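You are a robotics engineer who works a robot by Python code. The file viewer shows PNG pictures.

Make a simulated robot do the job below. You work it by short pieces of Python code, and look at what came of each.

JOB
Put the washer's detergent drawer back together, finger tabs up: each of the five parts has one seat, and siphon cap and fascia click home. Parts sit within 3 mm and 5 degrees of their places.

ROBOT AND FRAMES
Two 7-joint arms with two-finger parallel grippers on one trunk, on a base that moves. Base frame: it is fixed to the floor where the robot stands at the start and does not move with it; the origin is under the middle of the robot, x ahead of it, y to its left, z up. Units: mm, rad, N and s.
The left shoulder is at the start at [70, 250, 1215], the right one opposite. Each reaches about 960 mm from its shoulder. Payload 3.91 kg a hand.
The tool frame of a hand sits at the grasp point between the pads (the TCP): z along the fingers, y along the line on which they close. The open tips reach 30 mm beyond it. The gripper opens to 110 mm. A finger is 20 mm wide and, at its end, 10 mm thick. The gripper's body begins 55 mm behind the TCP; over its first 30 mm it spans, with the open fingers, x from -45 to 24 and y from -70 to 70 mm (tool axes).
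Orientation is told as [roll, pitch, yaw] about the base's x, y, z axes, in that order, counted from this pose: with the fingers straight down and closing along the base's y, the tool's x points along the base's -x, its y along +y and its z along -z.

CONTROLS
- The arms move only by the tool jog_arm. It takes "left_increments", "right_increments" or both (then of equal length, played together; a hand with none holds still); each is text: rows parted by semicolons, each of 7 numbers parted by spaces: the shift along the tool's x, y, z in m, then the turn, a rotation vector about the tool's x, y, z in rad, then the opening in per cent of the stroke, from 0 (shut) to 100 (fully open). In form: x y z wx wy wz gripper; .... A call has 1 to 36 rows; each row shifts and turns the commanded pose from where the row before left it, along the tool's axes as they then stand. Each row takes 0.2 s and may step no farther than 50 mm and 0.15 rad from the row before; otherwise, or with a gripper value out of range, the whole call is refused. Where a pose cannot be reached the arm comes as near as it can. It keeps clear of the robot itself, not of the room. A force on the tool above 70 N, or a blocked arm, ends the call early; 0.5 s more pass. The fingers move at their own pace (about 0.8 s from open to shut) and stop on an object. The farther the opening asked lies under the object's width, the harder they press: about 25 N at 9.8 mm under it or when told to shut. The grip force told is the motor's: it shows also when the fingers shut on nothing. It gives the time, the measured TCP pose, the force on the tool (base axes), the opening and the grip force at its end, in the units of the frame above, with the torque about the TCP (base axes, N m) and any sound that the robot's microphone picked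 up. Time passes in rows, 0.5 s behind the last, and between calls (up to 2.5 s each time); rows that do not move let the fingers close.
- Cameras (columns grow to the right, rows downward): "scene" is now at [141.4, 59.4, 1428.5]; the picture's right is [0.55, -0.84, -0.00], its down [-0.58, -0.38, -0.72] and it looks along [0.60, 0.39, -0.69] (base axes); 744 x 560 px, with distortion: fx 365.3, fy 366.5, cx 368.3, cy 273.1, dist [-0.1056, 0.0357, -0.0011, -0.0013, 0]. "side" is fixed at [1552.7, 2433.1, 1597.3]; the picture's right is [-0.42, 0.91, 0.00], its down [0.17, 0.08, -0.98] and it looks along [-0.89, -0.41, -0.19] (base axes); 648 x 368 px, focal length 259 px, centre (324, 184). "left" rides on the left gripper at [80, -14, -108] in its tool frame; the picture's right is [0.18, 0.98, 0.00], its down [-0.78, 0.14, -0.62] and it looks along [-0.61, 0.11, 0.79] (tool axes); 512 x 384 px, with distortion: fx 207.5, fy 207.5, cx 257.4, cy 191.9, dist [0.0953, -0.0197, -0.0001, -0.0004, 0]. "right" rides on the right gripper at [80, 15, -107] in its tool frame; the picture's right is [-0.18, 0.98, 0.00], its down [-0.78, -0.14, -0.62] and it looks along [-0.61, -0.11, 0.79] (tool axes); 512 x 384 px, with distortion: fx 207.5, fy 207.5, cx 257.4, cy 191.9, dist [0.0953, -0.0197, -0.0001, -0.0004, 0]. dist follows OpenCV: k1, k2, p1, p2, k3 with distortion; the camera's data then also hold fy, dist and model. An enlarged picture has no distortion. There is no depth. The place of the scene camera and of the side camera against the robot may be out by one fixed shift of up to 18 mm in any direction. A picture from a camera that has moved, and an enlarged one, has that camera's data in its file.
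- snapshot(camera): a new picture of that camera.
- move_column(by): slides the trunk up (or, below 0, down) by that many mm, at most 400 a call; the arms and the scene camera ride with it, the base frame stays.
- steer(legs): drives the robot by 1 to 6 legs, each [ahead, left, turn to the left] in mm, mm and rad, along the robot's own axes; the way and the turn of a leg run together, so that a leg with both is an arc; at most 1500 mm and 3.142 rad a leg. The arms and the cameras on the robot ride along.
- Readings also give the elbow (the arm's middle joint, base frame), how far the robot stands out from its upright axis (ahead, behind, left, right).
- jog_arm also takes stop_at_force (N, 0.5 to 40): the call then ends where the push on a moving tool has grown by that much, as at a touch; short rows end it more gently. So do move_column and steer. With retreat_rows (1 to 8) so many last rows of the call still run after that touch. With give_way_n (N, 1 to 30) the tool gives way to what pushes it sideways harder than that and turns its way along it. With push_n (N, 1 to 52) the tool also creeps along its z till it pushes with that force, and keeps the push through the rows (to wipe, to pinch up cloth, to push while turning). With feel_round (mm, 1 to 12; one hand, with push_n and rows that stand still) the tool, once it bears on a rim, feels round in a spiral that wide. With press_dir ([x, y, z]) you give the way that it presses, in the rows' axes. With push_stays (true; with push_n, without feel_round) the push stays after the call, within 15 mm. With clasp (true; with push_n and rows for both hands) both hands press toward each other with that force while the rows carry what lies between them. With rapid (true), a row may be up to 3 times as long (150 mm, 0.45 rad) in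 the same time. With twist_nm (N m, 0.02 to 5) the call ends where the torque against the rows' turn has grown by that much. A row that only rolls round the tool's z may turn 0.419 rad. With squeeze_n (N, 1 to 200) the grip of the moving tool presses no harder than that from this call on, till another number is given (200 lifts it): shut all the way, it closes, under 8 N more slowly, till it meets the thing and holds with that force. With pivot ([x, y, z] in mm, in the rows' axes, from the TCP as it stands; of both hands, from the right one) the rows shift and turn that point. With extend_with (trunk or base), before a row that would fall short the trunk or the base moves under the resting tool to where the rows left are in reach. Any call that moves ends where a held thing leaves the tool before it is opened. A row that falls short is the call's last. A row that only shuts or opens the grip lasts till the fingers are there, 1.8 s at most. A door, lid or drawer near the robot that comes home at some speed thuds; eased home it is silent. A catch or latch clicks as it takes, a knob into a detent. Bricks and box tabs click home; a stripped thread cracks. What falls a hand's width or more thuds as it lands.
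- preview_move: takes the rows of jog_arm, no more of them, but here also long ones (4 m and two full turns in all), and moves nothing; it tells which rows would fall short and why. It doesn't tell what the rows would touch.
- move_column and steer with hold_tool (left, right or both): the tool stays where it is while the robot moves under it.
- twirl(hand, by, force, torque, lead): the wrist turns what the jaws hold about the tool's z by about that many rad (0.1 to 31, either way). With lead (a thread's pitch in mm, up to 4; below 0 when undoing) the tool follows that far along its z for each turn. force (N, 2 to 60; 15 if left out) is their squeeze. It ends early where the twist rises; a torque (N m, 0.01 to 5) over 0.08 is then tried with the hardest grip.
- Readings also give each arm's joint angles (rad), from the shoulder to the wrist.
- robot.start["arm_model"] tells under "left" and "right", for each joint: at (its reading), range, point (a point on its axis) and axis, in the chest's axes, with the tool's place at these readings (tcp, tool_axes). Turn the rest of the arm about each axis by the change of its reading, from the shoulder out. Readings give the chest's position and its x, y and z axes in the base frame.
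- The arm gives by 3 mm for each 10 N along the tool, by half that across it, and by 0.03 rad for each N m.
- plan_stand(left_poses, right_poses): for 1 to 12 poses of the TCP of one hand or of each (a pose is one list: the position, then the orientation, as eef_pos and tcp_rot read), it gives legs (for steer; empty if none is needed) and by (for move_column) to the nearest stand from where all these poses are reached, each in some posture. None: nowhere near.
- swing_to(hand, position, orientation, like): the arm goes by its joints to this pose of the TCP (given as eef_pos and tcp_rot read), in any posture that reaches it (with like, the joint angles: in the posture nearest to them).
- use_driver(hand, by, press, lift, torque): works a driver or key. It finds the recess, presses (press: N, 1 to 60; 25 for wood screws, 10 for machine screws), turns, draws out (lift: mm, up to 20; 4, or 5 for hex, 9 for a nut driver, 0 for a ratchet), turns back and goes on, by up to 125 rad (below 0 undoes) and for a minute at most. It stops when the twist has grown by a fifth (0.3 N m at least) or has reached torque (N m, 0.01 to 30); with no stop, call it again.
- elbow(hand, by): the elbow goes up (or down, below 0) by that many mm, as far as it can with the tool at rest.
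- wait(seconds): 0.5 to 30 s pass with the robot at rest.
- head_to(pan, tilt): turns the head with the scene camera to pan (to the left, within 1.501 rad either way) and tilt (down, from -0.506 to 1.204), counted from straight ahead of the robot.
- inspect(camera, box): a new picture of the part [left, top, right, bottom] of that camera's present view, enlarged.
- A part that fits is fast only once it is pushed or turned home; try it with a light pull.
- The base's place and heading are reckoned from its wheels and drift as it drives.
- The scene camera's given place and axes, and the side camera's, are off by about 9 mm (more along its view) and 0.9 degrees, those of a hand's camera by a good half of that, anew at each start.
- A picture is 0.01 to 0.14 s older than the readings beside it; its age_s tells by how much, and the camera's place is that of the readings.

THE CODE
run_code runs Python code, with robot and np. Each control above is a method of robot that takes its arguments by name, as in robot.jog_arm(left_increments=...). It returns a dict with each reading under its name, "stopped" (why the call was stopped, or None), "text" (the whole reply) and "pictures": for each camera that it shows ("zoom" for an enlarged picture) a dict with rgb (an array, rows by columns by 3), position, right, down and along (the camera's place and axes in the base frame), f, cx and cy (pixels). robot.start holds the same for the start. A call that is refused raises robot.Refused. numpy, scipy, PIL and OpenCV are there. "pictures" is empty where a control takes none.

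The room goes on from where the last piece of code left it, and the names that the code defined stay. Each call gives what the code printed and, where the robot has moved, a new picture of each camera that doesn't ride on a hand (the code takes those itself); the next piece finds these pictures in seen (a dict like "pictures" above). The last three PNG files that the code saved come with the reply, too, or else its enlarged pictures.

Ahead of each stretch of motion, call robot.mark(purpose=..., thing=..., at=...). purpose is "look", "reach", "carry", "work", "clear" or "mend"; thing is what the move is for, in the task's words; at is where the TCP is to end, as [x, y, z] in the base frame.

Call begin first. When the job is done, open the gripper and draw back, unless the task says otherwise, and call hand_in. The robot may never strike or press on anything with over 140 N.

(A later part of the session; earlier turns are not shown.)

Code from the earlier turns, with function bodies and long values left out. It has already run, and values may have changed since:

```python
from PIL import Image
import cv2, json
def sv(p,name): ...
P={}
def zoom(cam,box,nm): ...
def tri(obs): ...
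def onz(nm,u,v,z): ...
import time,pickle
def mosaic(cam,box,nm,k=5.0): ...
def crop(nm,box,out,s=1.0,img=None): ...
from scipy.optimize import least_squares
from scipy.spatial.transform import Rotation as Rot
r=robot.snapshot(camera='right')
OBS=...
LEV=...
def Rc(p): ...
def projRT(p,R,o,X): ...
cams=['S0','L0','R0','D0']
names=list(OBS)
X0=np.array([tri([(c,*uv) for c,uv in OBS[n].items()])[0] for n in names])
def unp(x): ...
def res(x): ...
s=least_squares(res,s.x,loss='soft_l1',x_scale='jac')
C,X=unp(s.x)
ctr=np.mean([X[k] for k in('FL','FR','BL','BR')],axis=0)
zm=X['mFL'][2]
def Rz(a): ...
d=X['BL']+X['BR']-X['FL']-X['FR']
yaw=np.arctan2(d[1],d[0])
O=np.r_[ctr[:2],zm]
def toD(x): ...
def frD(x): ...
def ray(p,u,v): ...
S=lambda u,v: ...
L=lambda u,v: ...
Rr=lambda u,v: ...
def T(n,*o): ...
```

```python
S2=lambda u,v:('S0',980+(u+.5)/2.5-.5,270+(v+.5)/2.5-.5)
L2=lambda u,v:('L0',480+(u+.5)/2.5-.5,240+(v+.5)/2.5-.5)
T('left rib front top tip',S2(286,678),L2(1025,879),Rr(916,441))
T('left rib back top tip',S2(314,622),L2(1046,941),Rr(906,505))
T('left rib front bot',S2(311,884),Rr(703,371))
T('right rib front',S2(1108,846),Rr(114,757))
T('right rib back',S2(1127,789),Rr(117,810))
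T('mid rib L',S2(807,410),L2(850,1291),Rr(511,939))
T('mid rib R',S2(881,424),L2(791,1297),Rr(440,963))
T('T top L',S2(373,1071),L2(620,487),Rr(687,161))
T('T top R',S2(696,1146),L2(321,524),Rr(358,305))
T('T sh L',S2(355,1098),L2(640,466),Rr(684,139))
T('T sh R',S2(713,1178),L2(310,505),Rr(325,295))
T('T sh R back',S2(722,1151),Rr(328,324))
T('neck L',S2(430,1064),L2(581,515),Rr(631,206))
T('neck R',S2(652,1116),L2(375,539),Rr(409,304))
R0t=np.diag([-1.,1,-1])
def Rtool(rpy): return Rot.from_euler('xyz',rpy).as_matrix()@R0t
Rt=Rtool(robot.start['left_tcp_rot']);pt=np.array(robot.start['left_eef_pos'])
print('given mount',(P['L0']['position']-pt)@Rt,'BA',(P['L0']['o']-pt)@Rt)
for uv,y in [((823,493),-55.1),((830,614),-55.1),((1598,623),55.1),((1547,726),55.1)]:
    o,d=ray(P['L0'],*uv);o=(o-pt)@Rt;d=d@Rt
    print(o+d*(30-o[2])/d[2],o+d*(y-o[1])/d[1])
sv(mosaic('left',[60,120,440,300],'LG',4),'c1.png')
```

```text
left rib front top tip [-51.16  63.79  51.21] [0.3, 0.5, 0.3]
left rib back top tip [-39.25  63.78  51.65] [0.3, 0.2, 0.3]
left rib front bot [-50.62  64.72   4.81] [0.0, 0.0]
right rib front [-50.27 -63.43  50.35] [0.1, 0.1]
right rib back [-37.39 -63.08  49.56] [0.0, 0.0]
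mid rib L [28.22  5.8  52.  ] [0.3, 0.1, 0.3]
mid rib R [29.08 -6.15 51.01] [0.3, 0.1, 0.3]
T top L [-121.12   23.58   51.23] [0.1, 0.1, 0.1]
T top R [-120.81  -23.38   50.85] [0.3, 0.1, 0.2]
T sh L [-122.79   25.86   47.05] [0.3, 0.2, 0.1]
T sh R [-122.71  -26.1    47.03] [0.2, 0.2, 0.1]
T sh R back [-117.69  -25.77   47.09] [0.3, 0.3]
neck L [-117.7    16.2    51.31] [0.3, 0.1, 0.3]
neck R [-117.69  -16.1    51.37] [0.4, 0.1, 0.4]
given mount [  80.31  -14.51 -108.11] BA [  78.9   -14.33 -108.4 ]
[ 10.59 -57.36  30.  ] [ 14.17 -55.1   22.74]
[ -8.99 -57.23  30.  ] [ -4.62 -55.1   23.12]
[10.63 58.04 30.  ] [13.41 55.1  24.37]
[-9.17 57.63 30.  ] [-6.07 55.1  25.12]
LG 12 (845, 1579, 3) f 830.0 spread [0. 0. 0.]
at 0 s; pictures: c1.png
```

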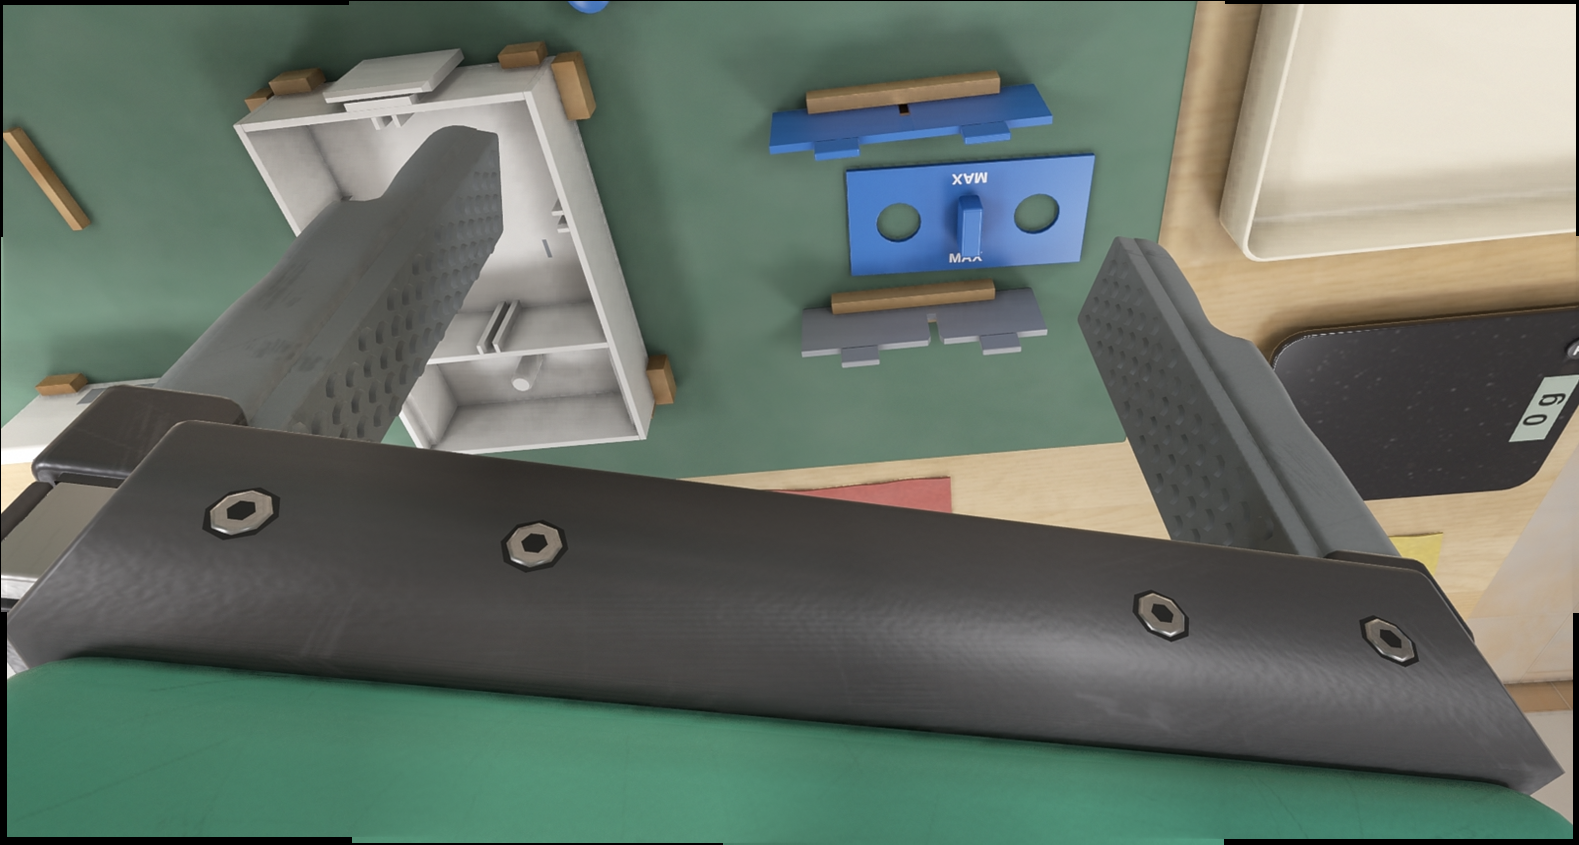

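```python
from scipy.spatial.transform import Slerp
ST=dict(p=np.array(robot.start['left_eef_pos'],float),R=Rtool(robot.start['left_tcp_rot']),g=100.)
LOG=[]
def Ry(deg): return Rtool([0,0,np.radians(deg)])
def upd(r,show=True):
    LOG.append({k:v for k,v in r.items() if k!='pictures'})
    ST['p']=np.array(r['left_eef_pos'],float);ST['R']=Rtool(r['left_tcp_rot']);ST['r']=LOG[-1]
    if show:
        print('t',r['time_s'],'stop',r['stopped'],'pos',ST['p'],'D',toD(ST['p']),'rpy deg',np.degrees(r['left_tcp_rot']),'F',r['left_force'],'M',r['left_moment'],'w',r['left_gripper_width'],r['left_gripper_force'])
        ex=[l for l in r['text'].split('\n') if l.split(':')[0] not in robot.start]
        print('   ',ex)
    return r
def rows_from(poses,p0=None,R0=None):
    p=ST['p'] if p0 is None else p0;R=ST['R'] if R0 is None else R0;out=[]
    for q,Q,g in poses:
        d=R.T@(q-p)/1000;w=Rot.from_matrix(R.T@Q).as_rotvec()
        out.append(' '.join('%.6f'%x for x in np.r_[d,w])+' %.2f'%g);p,R=q,Q
    return '; '.join(out)
def plan(pts,R1=None,g1=None,v=40,acc=14,rad=40,rspan=(0,1),gspan=(0,1),wmax=0.13,p0=None,R0=None,g0=None):
    p0=ST['p'] if p0 is None else p0;R0=ST['R'] if R0 is None else R0;g0=ST['g'] if g0 is None else g0
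    R1=R0 if R1 is None else R1;g1=g0 if g1 is None else g1
    W=[np.array(p0,float)]+[np.array(x,float) for x in pts];D=[W[0]]
    rads=np.broadcast_to(rad,(max(len(W)-2,1),))
    for i in range(1,len(W)-1):
        a,b,c=W[i-1:i+2];la,lc=np.linalg.norm(b-a),np.linalg.norm(c-b)
        ra=min(rads[i-1],la*(1 if i==1 else .5));rc=min(rads[i-1],lc*(1 if i==len(W)-2 else .5))
        A=b+(a-b)/la*ra;Cc=b+(c-b)/lc*rc
        D+=[(1-t)**2*A+2*t*(1-t)*b+t*t*Cc for t in np.linspace(0,1,20)]
    D=np.array(D+[W[-1]]);s=np.r_[0,np.cumsum(np.linalg.norm(np.diff(D,axis=0),axis=1)+1e-9)];Ltot=s[-1]
    rv=Rot.from_matrix(R0.T@R1).as_rotvec();ang=np.linalg.norm(rv)
    fr=lambda x,sp:np.clip((x-sp[0])/(sp[1]-sp[0]),0,1)
    if ang>1e-6: v=min(v,wmax/ang*Ltot*(rspan[1]-rspan[0]))
    for n in range(1,200):
        k=np.arange(n);st=np.minimum(v,np.minimum(k+.7,n-k-.3)*acc)
        if st.sum()>=Ltot:break
    f=np.cumsum(st)/st.sum()
    return [(np.array([np.interp(x*Ltot,s,D[:,j]) for j in range(3)]),R0@Rot.from_rotvec(rv*fr(x,rspan)).as_matrix(),g0+(g1-g0)*fr(x,gspan)) for x in f]
def go(poses,p0=None,R0=None,**kw):
    r=robot.jog_arm(left_increments=rows_from(poses,p0,R0),**kw);ST['g']=poses[-1][2];ST['cmd']=poses[-1]
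    upd(r);print('    err',ST['p']-poses[-1][0],np.degrees(Rot.from_matrix(ST['R']@poses[-1][1].T).as_rotvec()),'q',r['left_joint angles'],'chest',r['chest position'])
    return r
def prev(poses): print(len(poses),robot.preview_move(left_increments=rows_from(poses))['text'])
tg=frD([-150.5,105.7,105]);print(tg)
ps=plan([tg+[0,0,60],tg],Ry(17),45,rad=60)
prev(ps)
# reach check of the later key poses
keys=[([-150.5,105.7,40],17),([74,0,120],17),([74,0,48],17),([3,284,120],15),([3,284,40],15),([58,252,130],-73),([58,252,60],-73),([-45,0,130],17),([-45,0,60],17),([-71,214,130],-73),([-71,214,65],-73),([-45,-35,130],-73),([-45,-35,65],-73),([70,-259,140],-73),([70,-259,75],-73),([-125,0,140],-73),([-125,0,75],-73)]
prev([(frD(k),Ry(a),45) for k,a in keys])
```

```text
[409.52 419.54 998.88]
9 every row is in reach
17 every row is in reach
at 0 s; pictures: scene, side
```

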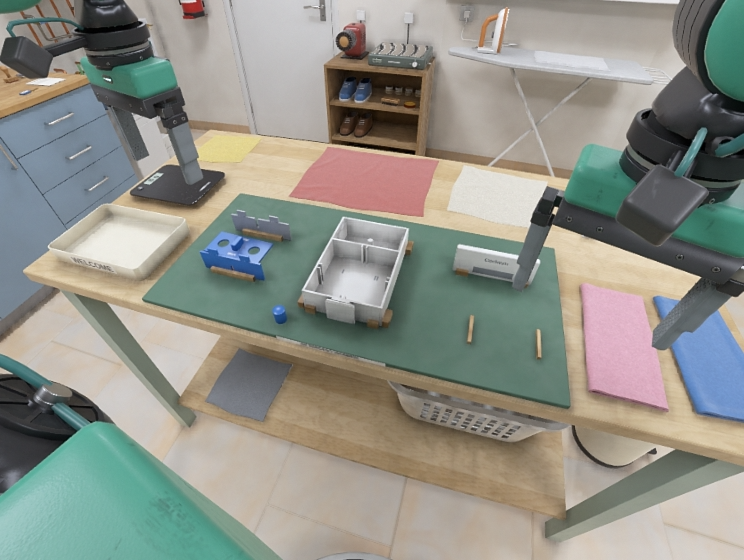

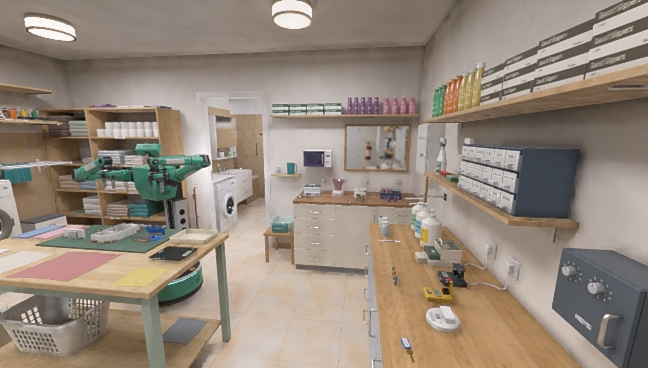

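```python
robot.mark(purpose='reach',thing='siphon cap',at=frD([-150.5,105.7,40]).tolist())
r=go(ps)
print(r['text'])
def shot(nm,box,cam='left',k=4):
    p=mosaic(cam,box,nm,k);p['read']=ST['r'];return p
p=shot('L1',[40,40,470,235],k=3);sv(p,'c1.png')
print('given mount',(p['position']-ST['p'])@ST['R'],(ST['R'].T@Rc(p)).round(4).tolist())
print((Rt.T@Rc(P['L0'])).round(4).tolist())
```

```text
t 3.0 stop None pos [ 407.4  418.9 1000.3] D [-152.72  105.71  106.42] rpy deg [-0.06  0.17 16.73] F [0.0, 0.5, -0.1] M [-0.01, -0.01, 0.01] w 51.4 0.0
    ["left joints allow a turn about the tool's z of: [4.014, -2.269]"]
    err [-2.12 -0.64  1.42] [-0.1   0.15 -0.27] q [-0.332, 1.969, 0.049, 2.236, 1.696, -1.105, 1.004] chest [3.6, 1.6, 1214.7]
time_s: 3.0
left_eef_pos: [407.4, 418.9, 1000.3]
left_tcp_rot: [-0.001, 0.003, 0.292]
left_force: [0.0, 0.5, -0.1]
left_moment: [-0.01, -0.01, 0.01]
left_gripper_width: 51.4
left_gripper_force: 0.0
left_joint angles: [-0.332, 1.969, 0.049, 2.236, 1.696, -1.105, 1.004]
left_elbow: [140.6, 620.3, 1358.6]
right_eef_pos: [422.8, 8.5, 1211.4]
right_tcp_rot: [-0.001, 0.003, 0.0]
right_force: [-0.4, 0.6, 0.0]
right_moment: [0.03, 0.03, 0.0]
right_gripper_width: 110.2
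right_gripper_force: 0.0
right_joint angles: [1.686, 0.265, -1.168, 1.93, -1.302, 1.93, -1.405]
right_elbow: [456.3, -340.2, 1266.9]
left joints allow a turn about the tool's z of: [4.014, -2.269]
trunk travel left (down, up): [-650.0, 290.0]
robot x, y, heading: [-2.4, -2.5, 0.002]
stands out: [529.0, 290.0, 706.0, 407.0]
chest position: [3.6, 1.6, 1214.7]
chest axes: [[1.0, 0.0, -0.0032], [0.0, 1.0, -0.0015], [0.0032, 0.0015, 1.0]]
head pan, tilt: [0.578, 0.764]
L1 6 (656, 1312, 3) f 622.5 spread [0. 0. 0.]
given mount [  80.21  -17.13 -107.44] [[0.1774, -0.7762, -0.6051], [0.9841, 0.1407, 0.108], [0.0012, -0.6146, 0.7889]]
[[0.1774, -0.776, -0.6052], [0.9842, 0.1399, 0.109], [0.0001, -0.615, 0.7886]]
at 3 s; pictures: scene, side, c1.png
```

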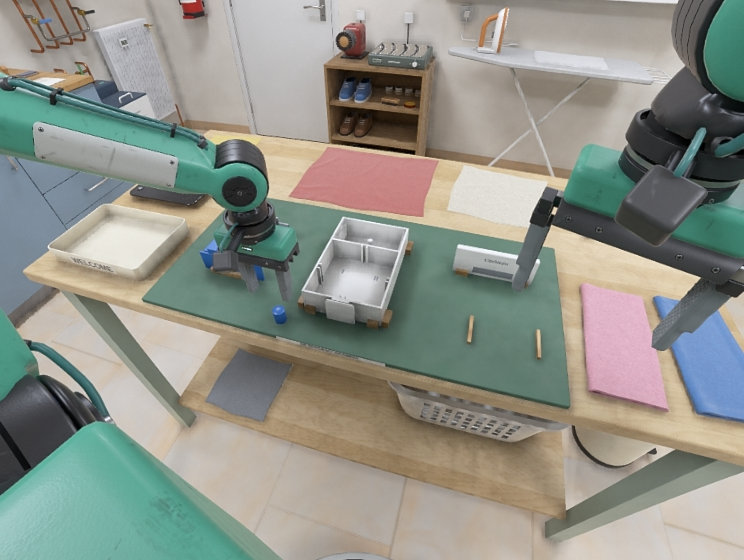

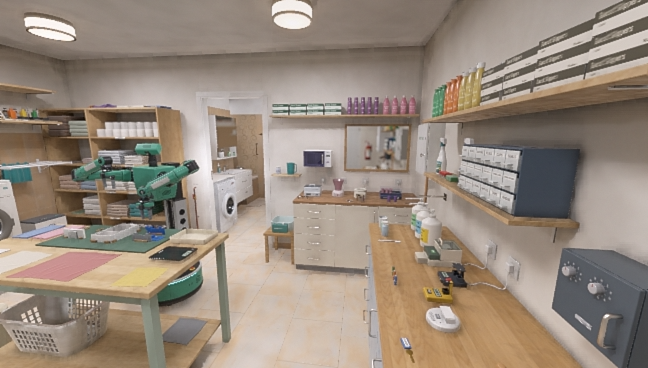

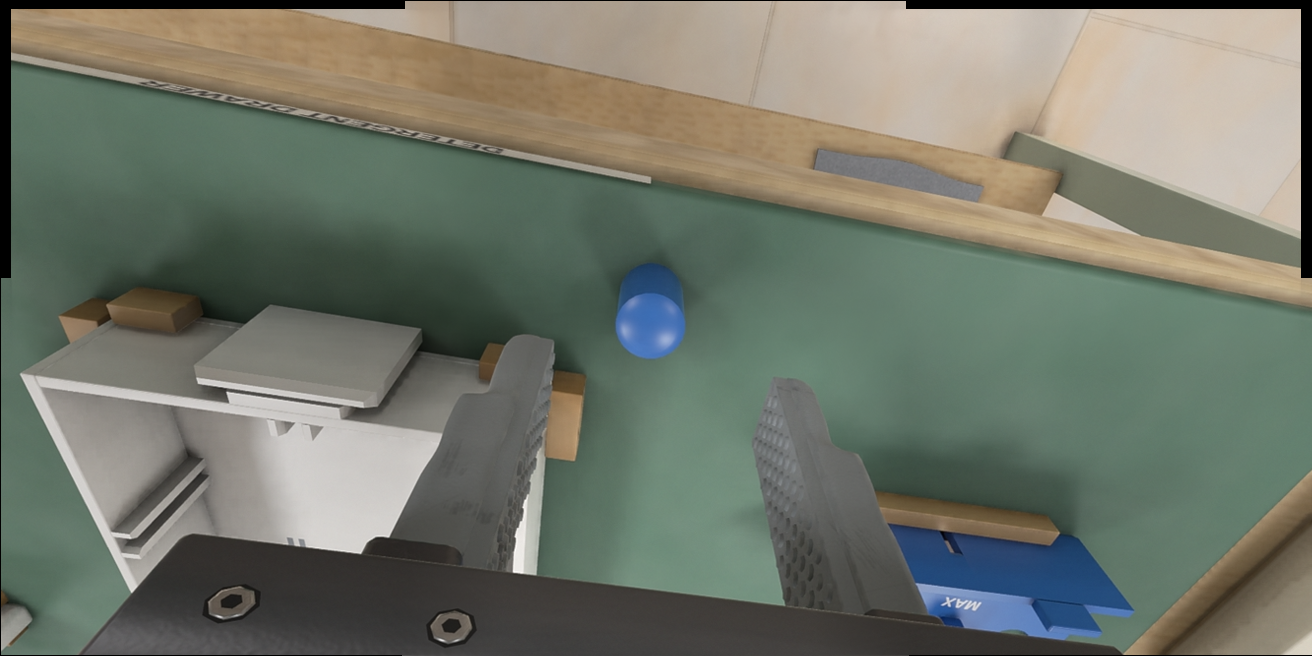

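```python
from scipy.spatial import ConvexHull
from scipy.ndimage import map_coordinates,gaussian_filter
def box(x0,x1,y0,y1,z0,z1): return np.array([[x,y,z] for x in(x0,x1) for y in(y0,y1) for z in(z0,z1)],float)
def rect(x0,x1,y0,y1,z): return np.array([[x,y,z] for x in(x0,x1) for y in(y0,y1)],float)
def ring(r,z,n=48): a=np.arange(n)*2*np.pi/n;return np.c_[r*np.cos(a),r*np.sin(a),np.full(n,z)]
Q=dict(W=73.8,Lh=113.15,t=4.,H=51.,zf=5.5,z0=2.,um0=35.2,um1=39.1,gu=-45.,gv=0.,gi=2.8,go=6.3,gt=4.5,gd=6.,gz=47.,
 uT0=-122.8,uT1=-117.7,Tw=26.,Ts=47.,Tt=23.5,uTt=-121.,nw=18.5,nt=16.1,pu=74.,pv=0.,pr=6.5,prt=4.7,pz=33.4,pzs=30.,lz=40.,lw=4.,
 cr=11.,ch=27.5, dh=46.5,dt=2.,gL=63.7,gR=79.2,bL=69.,th=60.5,gt0=24.,gt1=46.,gt2=-33.7,gt3=-55.7,bt0=24.3,bt1=46.3,sl=2.8,gsz=20.,bsz=21.,
 la=34.5,lb=69.,lt=3.7,ta=15.5,tb=5.8,tz=23.,
 fw=83.,ft=10.,fh=60.)
def setpose(n,t,R=np.eye(3)):
    for k,v in zip('xyzabc',np.r_[t,Rot.from_matrix(R).as_rotvec()*100]):Q[n+'.'+k]=float(v)
def pose(n,q=None):
    q=Q if q is None else q
    v=np.array([q[n+'.'+k] for k in 'xyzabc']);return cv2.Rodrigues(v[3:]/100)[0],v[:3]
def pk(n,s='xyzabc'): return [n+'.'+k for k in s]
def m_drawer(q):
    g=type('o',(),q);W,Lh,t,H=g.W,g.Lh,g.t,g.H;w=W-t
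    S=[box(-Lh,Lh,w,W,g.z0,H),box(-Lh,Lh,-W,-w,g.z0,H),box(-Lh,-Lh+t,-w,w,g.z0,H),box(Lh-t,Lh,-w,w,g.z0,H),box(g.um0,g.um1,-w,w,g.z0,H),box(-Lh+1,Lh-1,-W+1,W-1,g.z0+1,g.zf)]
    S.append(np.r_[box(g.uT0,g.uT1,-g.Tw,g.Tw,g.z0,g.Ts),rect(g.uTt,g.uT1-(g.uTt-g.uT0),-g.Tt,g.Tt,H)])
    S.append(np.r_[box(g.uT1,-Lh,-g.nw,g.nw,g.z0,g.Ts),rect(g.uT1,-Lh,-g.nt,g.nt,H)])
    for s in(1,-1):
        for a,b in((w-g.gd,w),(-w,-w+g.gd)):
            S.append(np.r_[box(g.gu+s*g.gi,g.gu+s*g.go,a,b,g.zf,g.gz),rect(g.gu+s*g.gt,g.gu+s*g.go,a,b,H)])
        for a,b in((-Lh+t,-Lh+t+g.gd),(g.um0-g.gd,g.um0)):
            S.append(np.r_[box(a,b,g.gv+s*g.gi,g.gv+s*g.go,g.zf,g.gz),rect(a,b,g.gv+s*g.gt,g.gv+s*g.go,H)])
    S.append(np.r_[ring(g.pr,g.zf),ring(g.pr,g.pzs),ring(g.prt,g.pz)]+[g.pu,g.pv,0])
    return S
def m_cap(q): return [np.r_[ring(q['cr'],0),ring(q['cr'],q['ch'])]]
def m_grey(q):
    g=type('o',(),q);d=g.dt
    return [box(-d,d,g.sl,g.gL,2,g.dh),box(-d,d,-g.gR,-g.sl,2,g.dh),box(-d,d,-g.sl,g.sl,2,g.gsz),box(-d,d,g.gt0,g.gt1,g.dh,g.th),box(-d,d,g.gt3,g.gt2,g.dh,g.th)]
def m_blue(q):
    g=type('o',(),q);d=g.dt
    return [box(-d,d,g.sl,g.bL,2,g.dh),box(-d,d,-g.bL,-g.sl,2,g.dh),box(-d,d,-g.sl,g.sl,g.bsz,g.dh),box(-d,d,g.bt0,g.bt1,g.dh,g.th),box(-d,d,-g.bt1,-g.bt0,g.dh,g.th)]
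def m_lid(q):
    g=type('o',(),q);return [box(-g.la,g.la,-g.lb,g.lb,0,g.lt),box(-g.ta,g.ta,-g.tb,g.tb,g.lt,g.tz)]
def m_racks(q): return [box(u-10,u+10,v-50,v+50,2,14.2) for u,v in((-71,249),(58.6,259.5))]
MOD=dict(drawer=m_drawer,cap=m_cap,grey=m_grey,blue=m_blue,lid=m_lid,racks=m_racks)
setpose('drawer',[0,0,0]);setpose('racks',[0,0,0]);setpose('cap',[-150.5,105.7,2]);setpose('grey',[58.6,259.5,2]);setpose('blue',[-70.9,249,2]);setpose('lid',[3.2,283.8,2],Rz(np.radians(-2.4)))
def solids(n,q=None):
    q=Q if q is None else q;R,t=pose(n,q);return [s@R.T+t for s in MOD[n](q)]
def topo(V):
    h=ConvexHull(V);E=[]
    for f,(s,nb) in enumerate(zip(h.simplices,h.neighbors)):
        for k in range(3):
            g=nb[k]
            if g>f and h.equations[f,:3]@h.equations[g,:3]<0.99999:
                i,j=[s[m] for m in range(3) if m!=k];E.append((i,j,h.equations[f],h.equations[g]))
    return np.unique(h.equations.round(5),axis=0),E
def hidden(o,Xs,eqs,shr=0.06):
    H=np.zeros(len(Xs),bool);D=Xs-o
    for e in eqs:
        a=e[:,:3]@o+e[:,3]+shr;b=D@e[:,:3].T;b=np.where(abs(b)<1e-9,1e-9,b);t=-a/b
        t0=np.where(b<0,t,0).max(1);t1=np.where(b>0,t,1).min(1);H|=np.maximum(t0,0)<np.minimum(t1,1)
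    return H
def prj(v,X,q=None): return projRT(P[v],*pose(v,q),X)
def hand_occ(R,t,w,m=1.5):
    B=[box(-45,26,-72,72,-85,-52),box(-55,45,-65,65,-260,-85)]
    for s in(1,-1): B+=[box(-11-m,11+m,s*(w/2+0.3),s*(w/2+12+m),0,30+m),box(-12-m,12+m,s*(w/2+.3),s*(w/2+17+m),-55,3)]
    return [b@R.T+t for b in B]
def samples(v,objs,step=3.):
    o=pose(v)[1];eqs=[];out=[]
    scene=P[v].get('scene',list(MOD))
    for n in scene:
        for si,V in enumerate(solids(n)):
            e,E=topo(V);eqs.append(e)
            if n not in objs: continue
            for i,j,e1,e2 in E:
                f1,f2=e1[:3]@o+e1[3]>0,e2[:3]@o+e2[3]>0
                if not(f1 or f2) or (f1 and f2 and e1[:3]@e2[:3]>0.97): continue
                k=max(1,int(np.linalg.norm(V[i]-V[j])/step))
                for t in (np.arange(k)+.5)/k: out.append((n,si,i,j,t,V[i]*(1-t)+V[j]*t,(V[j]-V[i])/k))
    eqs+=[topo(b)[0] for b in P[v].get('occ',[])]
    Xs=np.array([s[5] for s in out]);dX=np.array([s[6] for s in out]);uv=prj(v,Xs);h,w=P[v]['rgb'].shape[:2]
    ok=~hidden(o,Xs,eqs)&(uv[:,0]>15)&(uv[:,0]<w-15)&(uv[:,1]>15)&(uv[:,1]<h-15)&((Xs-o)@pose(v)[0][:,2]>10)
    tg=prj(v,Xs+dX/2)-prj(v,Xs-dX/2)
    return [s for s,k in zip(out,ok) if k],uv[ok],tg[ok]
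def grads(v):
    p=P[v]
    if 'gx' not in p:
        im=cv2.GaussianBlur(p['rgb'].astype(np.float32),(0,0),0.9);p['gx']=cv2.Sobel(im,cv2.CV_32F,1,0)/8;p['gy']=cv2.Sobel(im,cv2.CV_32F,0,1)/8
    return p['gx'],p['gy']
def gat(v,pts,nr):
    gx,gy=grads(v);a=pts.reshape(len(pts),-1,2).astype(np.float32)
    f=lambda g:cv2.remap(g,a[...,0].copy(),a[...,1].copy(),cv2.INTER_CUBIC)
    return (f(gx)*nr[:,0,None,None]+f(gy)*nr[:,1,None,None]).reshape(pts.shape[:-1]+(3,))
def measure(v,objs,w,thr=2.0):
    Sm,uv,tg=samples(v,objs)
    if not len(Sm): return []
    nr=np.c_[-tg[:,1],tg[:,0]]/(np.linalg.norm(tg,axis=1)[:,None]+1e-9);ds=np.arange(-w-.25,w+.3,.25)
    pts=uv[:,None,None]+ds[None,:,None,None]*nr[:,None,None]+np.linspace(-.4,.4,5)[None,None,:,None]*tg[:,None,None]
    G=np.linalg.norm(gat(v,pts,nr).mean(2),axis=2)/1.73;M=[]
    for s,g,u,n in zip(Sm,G,uv,nr):
        k=np.where((g[1:-1]>g[:-2])&(g[1:-1]>=g[2:])&(g[1:-1]>max(thr,.25*g.max())))[0]+1
        if len(k):
            k=k[np.argmin(abs(ds[k]))];d=ds[k]+.125*(g[k-1]-g[k+1])/(g[k-1]-2*g[k]+g[k+1])
            M.append(s[:5]+(u+d*n,n,min(1,g[k]/8)*min(1,np.linalg.norm(s[6])/2)**.5))
    return M
def shift0(v,objs,rng=25):
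    Sm,uv,tg=samples(v,objs);nr=np.c_[-tg[:,1],tg[:,0]]/(np.linalg.norm(tg,axis=1)[:,None]+1e-9)
    sh=np.array([[a,b] for a in range(-rng,rng+1) for b in range(-rng,rng+1)],float)
    G=np.minimum(np.linalg.norm(gat(v,uv[:,None]+sh[None],nr),axis=2),25).mean(0).reshape(2*rng+1,-1)
    return sh[gaussian_filter(G,1).argmax()]
def fit(VO,free,ws=(5,3,2),sig={},extra=None,verbose=True):
    q0=dict(Q)
    for w in ws:
        D=[]
        for v,objs in VO.items():
            M=measure(v,objs,w)
            for n in objs:
                m=[x for x in M if x[0]==n]
                if not m: continue
                off=np.r_[0,np.cumsum([len(s) for s in solids(n)])]
                D.append((v,n,np.array([off[x[1]]+x[2] for x in m]),np.array([off[x[1]]+x[3] for x in m]),np.array([x[4] for x in m])[:,None],np.array([x[5] for x in m]),np.array([x[6] for x in m]),np.array([x[7] for x in m])))
        def rs(x,split=False):
            q=dict(Q);q.update(zip(free,x));V={n:np.vstack(solids(n,q)) for n in {d[1] for d in D}}
            r=[((prj(v,V[n][i]*(1-t)+V[n][j]*t,q)-uv)*nr).sum(1)*wt for v,n,i,j,t,uv,nr,wt in D]
            if split: return r
            r.append(np.array([(q[k]-q0[k])/sig.get(k,5.) for k in free])*.5)
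            if extra: r.append(extra(q))
            return np.concatenate(r)
        s=least_squares(rs,[Q[k] for k in free],loss='cauchy',f_scale=max(.5,w/4),max_nfev=25);Q.update(zip(free,map(float,s.x)))
    if verbose: print([(d[0],d[1],len(r),round(float(np.median(abs(r))),2)) for d,r in zip(D,rs(s.x,True))])
    return dict(zip(free,np.sqrt(np.diag(np.linalg.pinv(s.jac.T@s.jac)))*.7))
def overlay(v,objs,out,box=None,s=1.5):
    im=P[v]['rgb'];Sm,uv,tg=samples(v,objs,1.5)
    if box is None: box=[max(0,int(uv[:,0].min())-30),max(0,int(uv[:,1].min())-30),int(uv[:,0].max())+30,int(uv[:,1].max())+30]
    c=cv2.resize(im[box[1]:box[3],box[0]:box[2]],None,fx=s,fy=s,interpolation=cv2.INTER_CUBIC)
    for u in uv: cv2.circle(c,tuple(int(round(x)) for x in ((u-box[:2]+.5)*s-.5)*16),12,(255,30,0),-1,cv2.LINE_AA,4)
    Image.fromarray(c).save(out)
for c in cams: setpose(c,toD(P[c]['o']),Rz(yaw).T@P[c]['R'])
HE=dict(R=Rt.T@P['L0']['R'],t=(P['L0']['o']-pt)@Rt)
def toolD(r,h='left'): return Rz(yaw).T@Rtool(r[h+'_tcp_rot']),toD(r[h+'_eef_pos'])
P['L0']['read']=robot.start
P['L0']['occ']=hand_occ(*toolD(robot.start),110,3);P['R0']['occ']=hand_occ(*toolD(robot.start,'right'),110,4);P['S0']['occ']=P['R0']['occ']
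def initL(v):
    R,t=toolD(P[v]['read']);setpose(v,t+R@HE['t'],R@HE['R']);P[v]['occ']=hand_occ(R,t,P[v]['read']['left_gripper_width'])
def nudge(v,objs,rng=25):
    sh=shift0(v,objs,rng);R,o=pose(v);dist=np.median([(s[5]-o)@R[:,2] for s in samples(v,objs)[0]])
    d=-R[:,:2]@sh*dist/P[v]['f'];setpose(v,o+d,R)
    if v[0]=='L':P[v]['occ']=[b+d for b in P[v]['occ']]
    return sh
initL('L1');print(nudge('L1',['drawer','cap','blue']))
ALL=['drawer','cap','grey','blue','lid']
t=time.time()
fit({'L1':ALL},pk('L1'),(8,5,3))
shape=[k for k in Q if '.' not in k and k not in('H','Lh','fw','ft','fh','lz','lw','zf')]
fr=shape+sum([pk(v) for v in('S0','L0','R0','L1')],[])+pk('cap','xy')+pk('grey','xybc')+pk('blue','xybc')+pk('lid','xyc')
sd=fit({v:ALL for v in('S0','L0','R0','L1')},fr,(4,3,2),sig={k:1 for k in shape})
print(time.time()-t,{k:(round(Q[k],2),round(sd[k],2)) for k in fr})
overlay('L1',ALL,'c1.png');overlay('S0',ALL,'c2.png');overlay('R0',['drawer'],'c3.png',s=2)
```

```text
[-7. -2.]
[('L1', 'drawer', 342, 0.53), ('L1', 'cap', 88, 0.26), ('L1', 'blue', 75, 0.47)]
[('S0', 'drawer', 1247, 0.11), ('S0', 'cap', 88, 0.15), ('S0', 'grey', 216, 0.19), ('S0', 'blue', 195, 0.19), ('S0', 'lid', 173, 0.13), ('L0', 'drawer', 852, 0.1), ('L0', 'cap', 87, 0.09), ('L0', 'grey', 213, 0.19), ('L0', 'blue', 189, 0.18), ('L0', 'lid', 261, 0.13), ('R0', 'drawer', 1083, 0.11), ('L1', 'drawer', 339, 0.17), ('L1', 'cap', 86, 0.08), ('L1', 'blue', 69, 0.14)]
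6.880871295928955 {'W': (73.44, np.float64(0.03)), 't': (3.76, np.float64(0.02)), 'z0': (1.64, np.float64(0.06)), 'um0': (34.89, np.float64(0.05)), 'um1': (38.65, np.float64(0.05)), 'gu': (-44.63, np.float64(0.04)), 'gv': (0.01, np.float64(0.03)), 'gi': (2.49, np.float64(0.02)), 'go': (6.23, np.float64(0.02)), 'gt': (4.04, np.float64(0.07)), 'gd': (6.06, np.float64(0.03)), 'gz': (48.97, np.float64(0.1)), 'uT0': (-122.21, np.float64(0.03)), 'uT1': (-117.15, np.float64(0.04)), 'Tw': (25.89, np.float64(0.03)), 'Ts': (47.12, np.float64(0.08)), 'Tt': (23.46, np.float64(0.15)), 'uTt': (-120.75, np.float64(0.04)), 'nw': (17.77, np.float64(0.19)), 'nt': (16.0, np.float64(0.17)), 'pu': (74.18, np.float64(0.12)), 'pv': (-0.01, np.float64(0.06)), 'pr': (6.42, np.float64(0.07)), 'prt': (5.05, np.float64(0.06)), 'pz': (33.25, np.float64(0.12)), 'pzs': (31.44, np.float64(0.21)), 'cr': (10.94, np.float64(0.02)), 'ch': (26.45, np.float64(0.11)), 'dh': (45.14, np.float64(0.12)), 'dt': (2.03, np.float64(0.02)), 'gL': (64.0, np.float64(0.15)), 'gR': (78.79, np.float64(0.17)), 'bL': (68.88, np.float64(0.06)), 'th': (58.98, np.float64(0.16)), 'gt0': (24.91, np.float64(0.22)), 'gt1': (46.22, np.float64(0.23)), 'gt2': (-34.22, np.float64(0.32)), 'gt3': (-55.66, np.float64(0.22)), 'bt0': (25.37, np.float64(0.15)), 'bt1': (46.2, np.float64(0.11)), 'sl': (2.74, np.float64(0.06)), 'gsz': (19.15, np.float64(0.42)), 'bsz': (21.37, np.float64(1.07)), 'la': (34.31, np.float64(0.04)), 'lb': (68.58, np.float64(0.05)), 'lt': (3.59, np.float64(0.1)), 'ta': (15.42, np.float64(0.14)), 'tb': (5.2, np.float64(0.09)), 'tz': (21.42, np.float64(0.21)), 'S0.x': (-497.13, np.float64(0.13)), 'S0.y': (-159.07, np.float64(0.22)), 'S0.z': (529.02, np.float64(0.34)), 'S0.a': (-195.58, np.float64(0.03)), 'S0.b': (147.13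, np.float64(0.02)), 'S0.c': (-61.04, np.float64(0.05)), 'L0.x': (-240.39, np.float64(0.22)), 'L0.y': (220.17, np.float64(0.25)), 'L0.z': (431.89, np.float64(0.25)), 'L0.a': (192.75, np.float64(0.06)), 'L0.b': (171.93, np.float64(0.03)), 'L0.c': (59.92, np.float64(0.07)), 'R0.x': (-333.28, np.float64(0.15)), 'R0.y': (-253.19, np.float64(0.25)), 'R0.z': (419.31, np.float64(0.29)), 'R0.a': (217.44, np.float64(0.04)), 'R0.b': (132.95, np.float64(0.05)), 'R0.c': (45.83, np.float64(0.05)), 'L1.x': (-230.82, np.float64(0.19)), 'L1.y': (94.17, np.float64(0.14)), 'L1.z': (212.95, np.float64(0.17)), 'L1.a': (168.8, np.float64(0.08)), 'L1.b': (201.54, np.float64(0.07)), 'L1.c': (70.07, np.float64(0.09)), 'cap.x': (-149.27, np.float64(0.06)), 'cap.y': (105.42, np.float64(0.06)), 'grey.x': (60.22, np.float64(0.16)), 'grey.y': (258.45, np.float64(0.13)), 'grey.b': (-1.18, np.float64(0.38)), 'grey.c': (-0.01, np.float64(0.09)), 'blue.x': (-69.48, np.float64(0.11)), 'blue.y': (248.44, np.float64(0.12)), 'blue.b': (-0.1, np.float64(0.22)), 'blue.c': (-0.05, np.float64(0.07)), 'lid.x': (3.78, np.float64(0.1)), 'lid.y': (282.51, np.float64(0.12)), 'lid.c': (-4.23, np.float64(0.07))}
at 3 s; pictures: c1.png, c2.png, c3.png
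```

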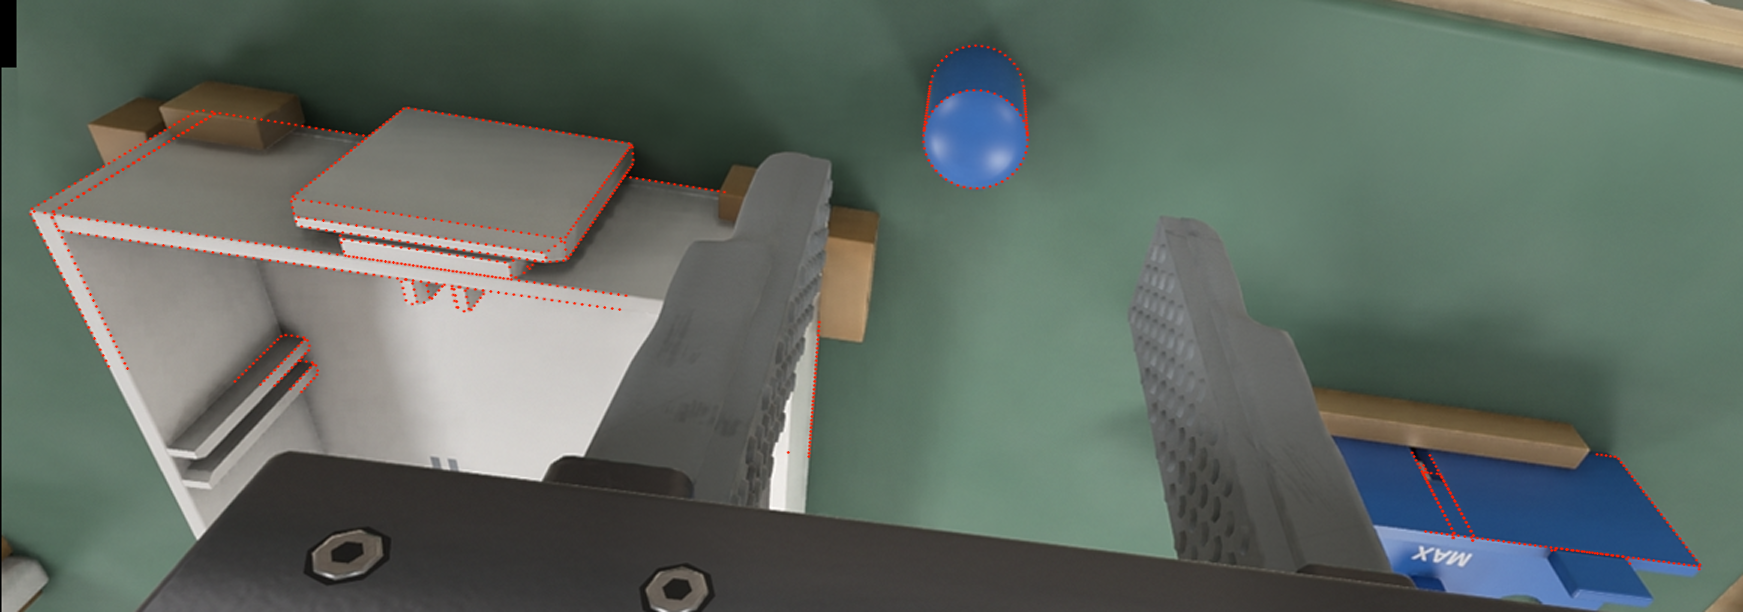

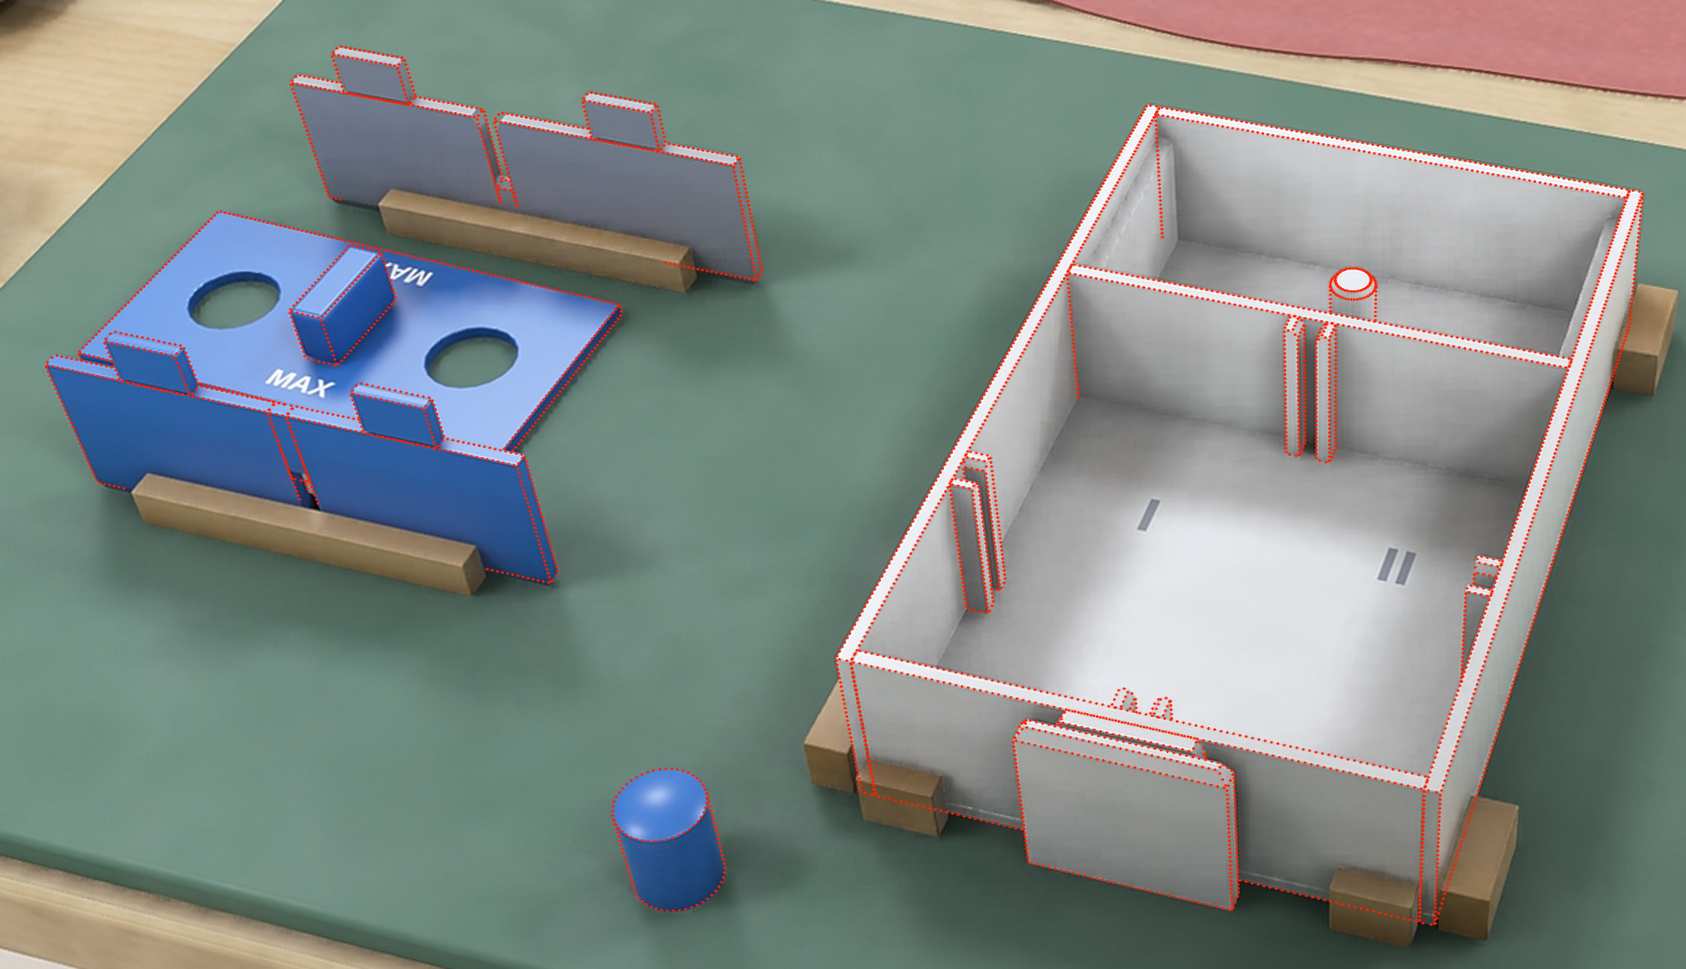

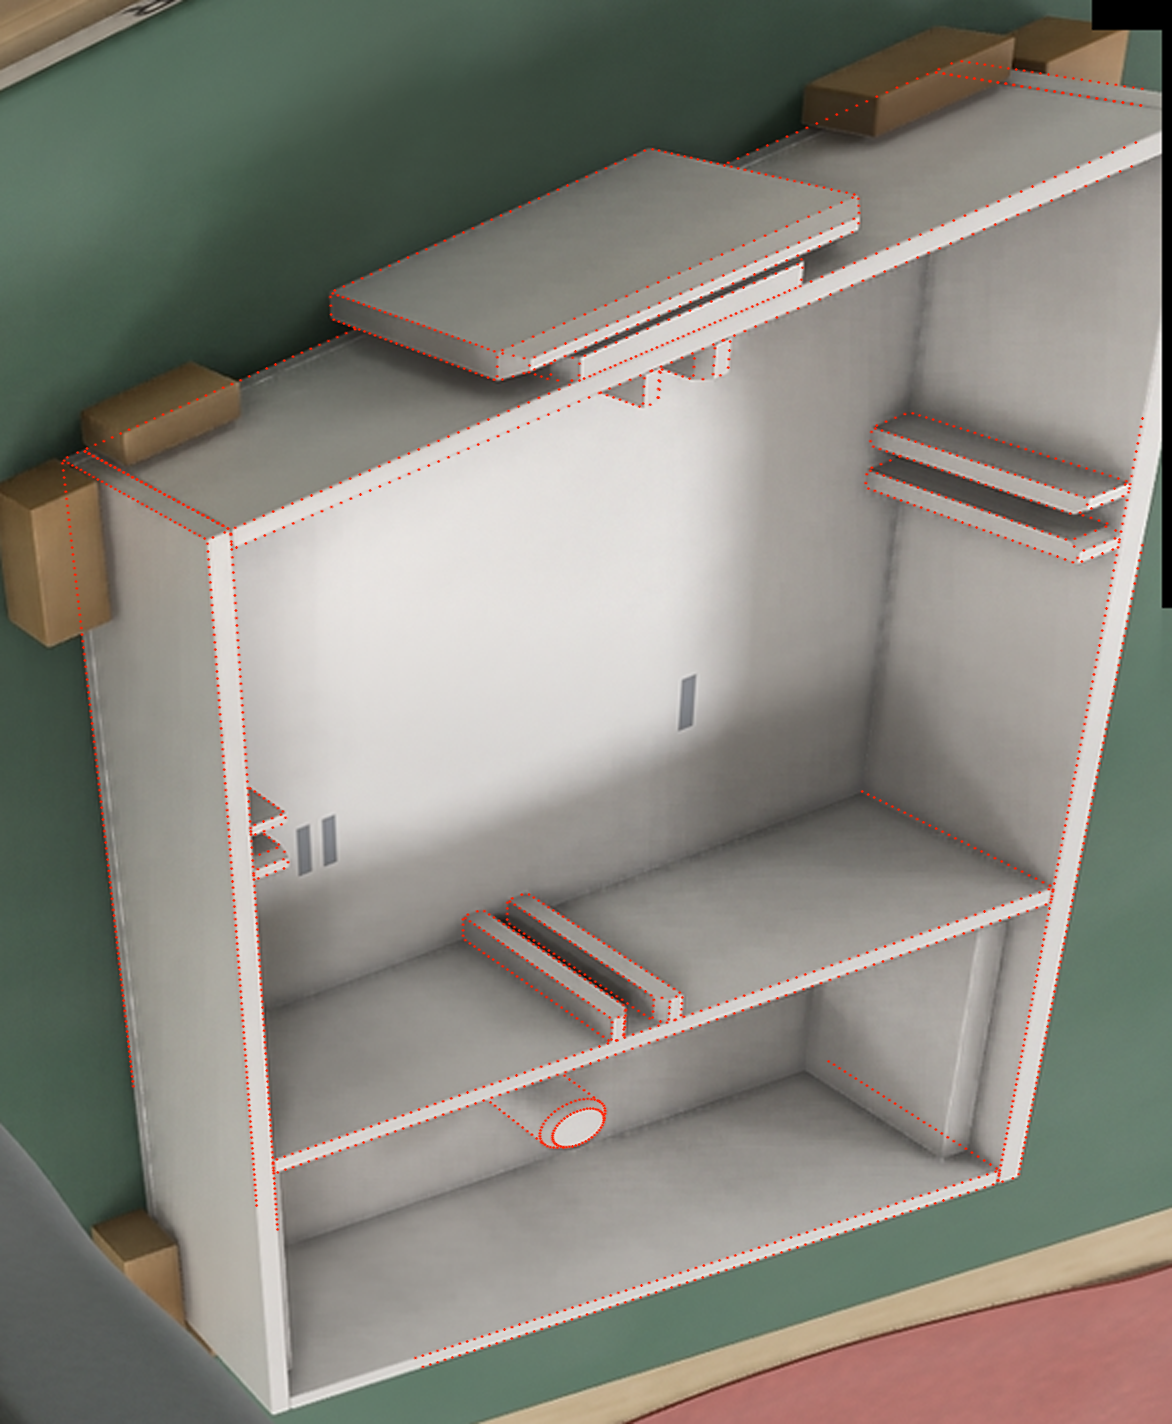

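```python
p=shot('L1f',[185,140,335,235],k=5);
crop('L1f',[0,0,2000,2000],'c1.png',2)
a=P['L0']['rgb'][460:760,680:880];b=P['L0']['rgb'][600:900,1520:1780]
Image.fromarray(cv2.resize(np.hstack([a,b]),None,fx=3,fy=3,interpolation=cv2.INTER_CUBIC)).save('c2.png')
for v in('L0','L1'):
    R,t=toolD(P[v]['read']);Rv,o=pose(v)
    print(v,(o-t)@R,np.degrees(Rot.from_matrix(R.T@Rv@HE['R'].T).as_rotvec()),'given-cam',(o-toD(P[v]['position']))@R)
```

```text
L1f 4 (619, 878, 3) f 1037.5 spread [0. 0. 0.]
L0 [  78.54  -13.41 -106.39] [ 0.1  -0.13  0.1 ] given-cam [-1.77  1.1   1.72]
L1 [  78.36  -12.04 -106.29] [ 0.04 -0.34  0.15] given-cam [-1.84  5.1   1.15]
at 3 s; pictures: c1.png, c2.png
```

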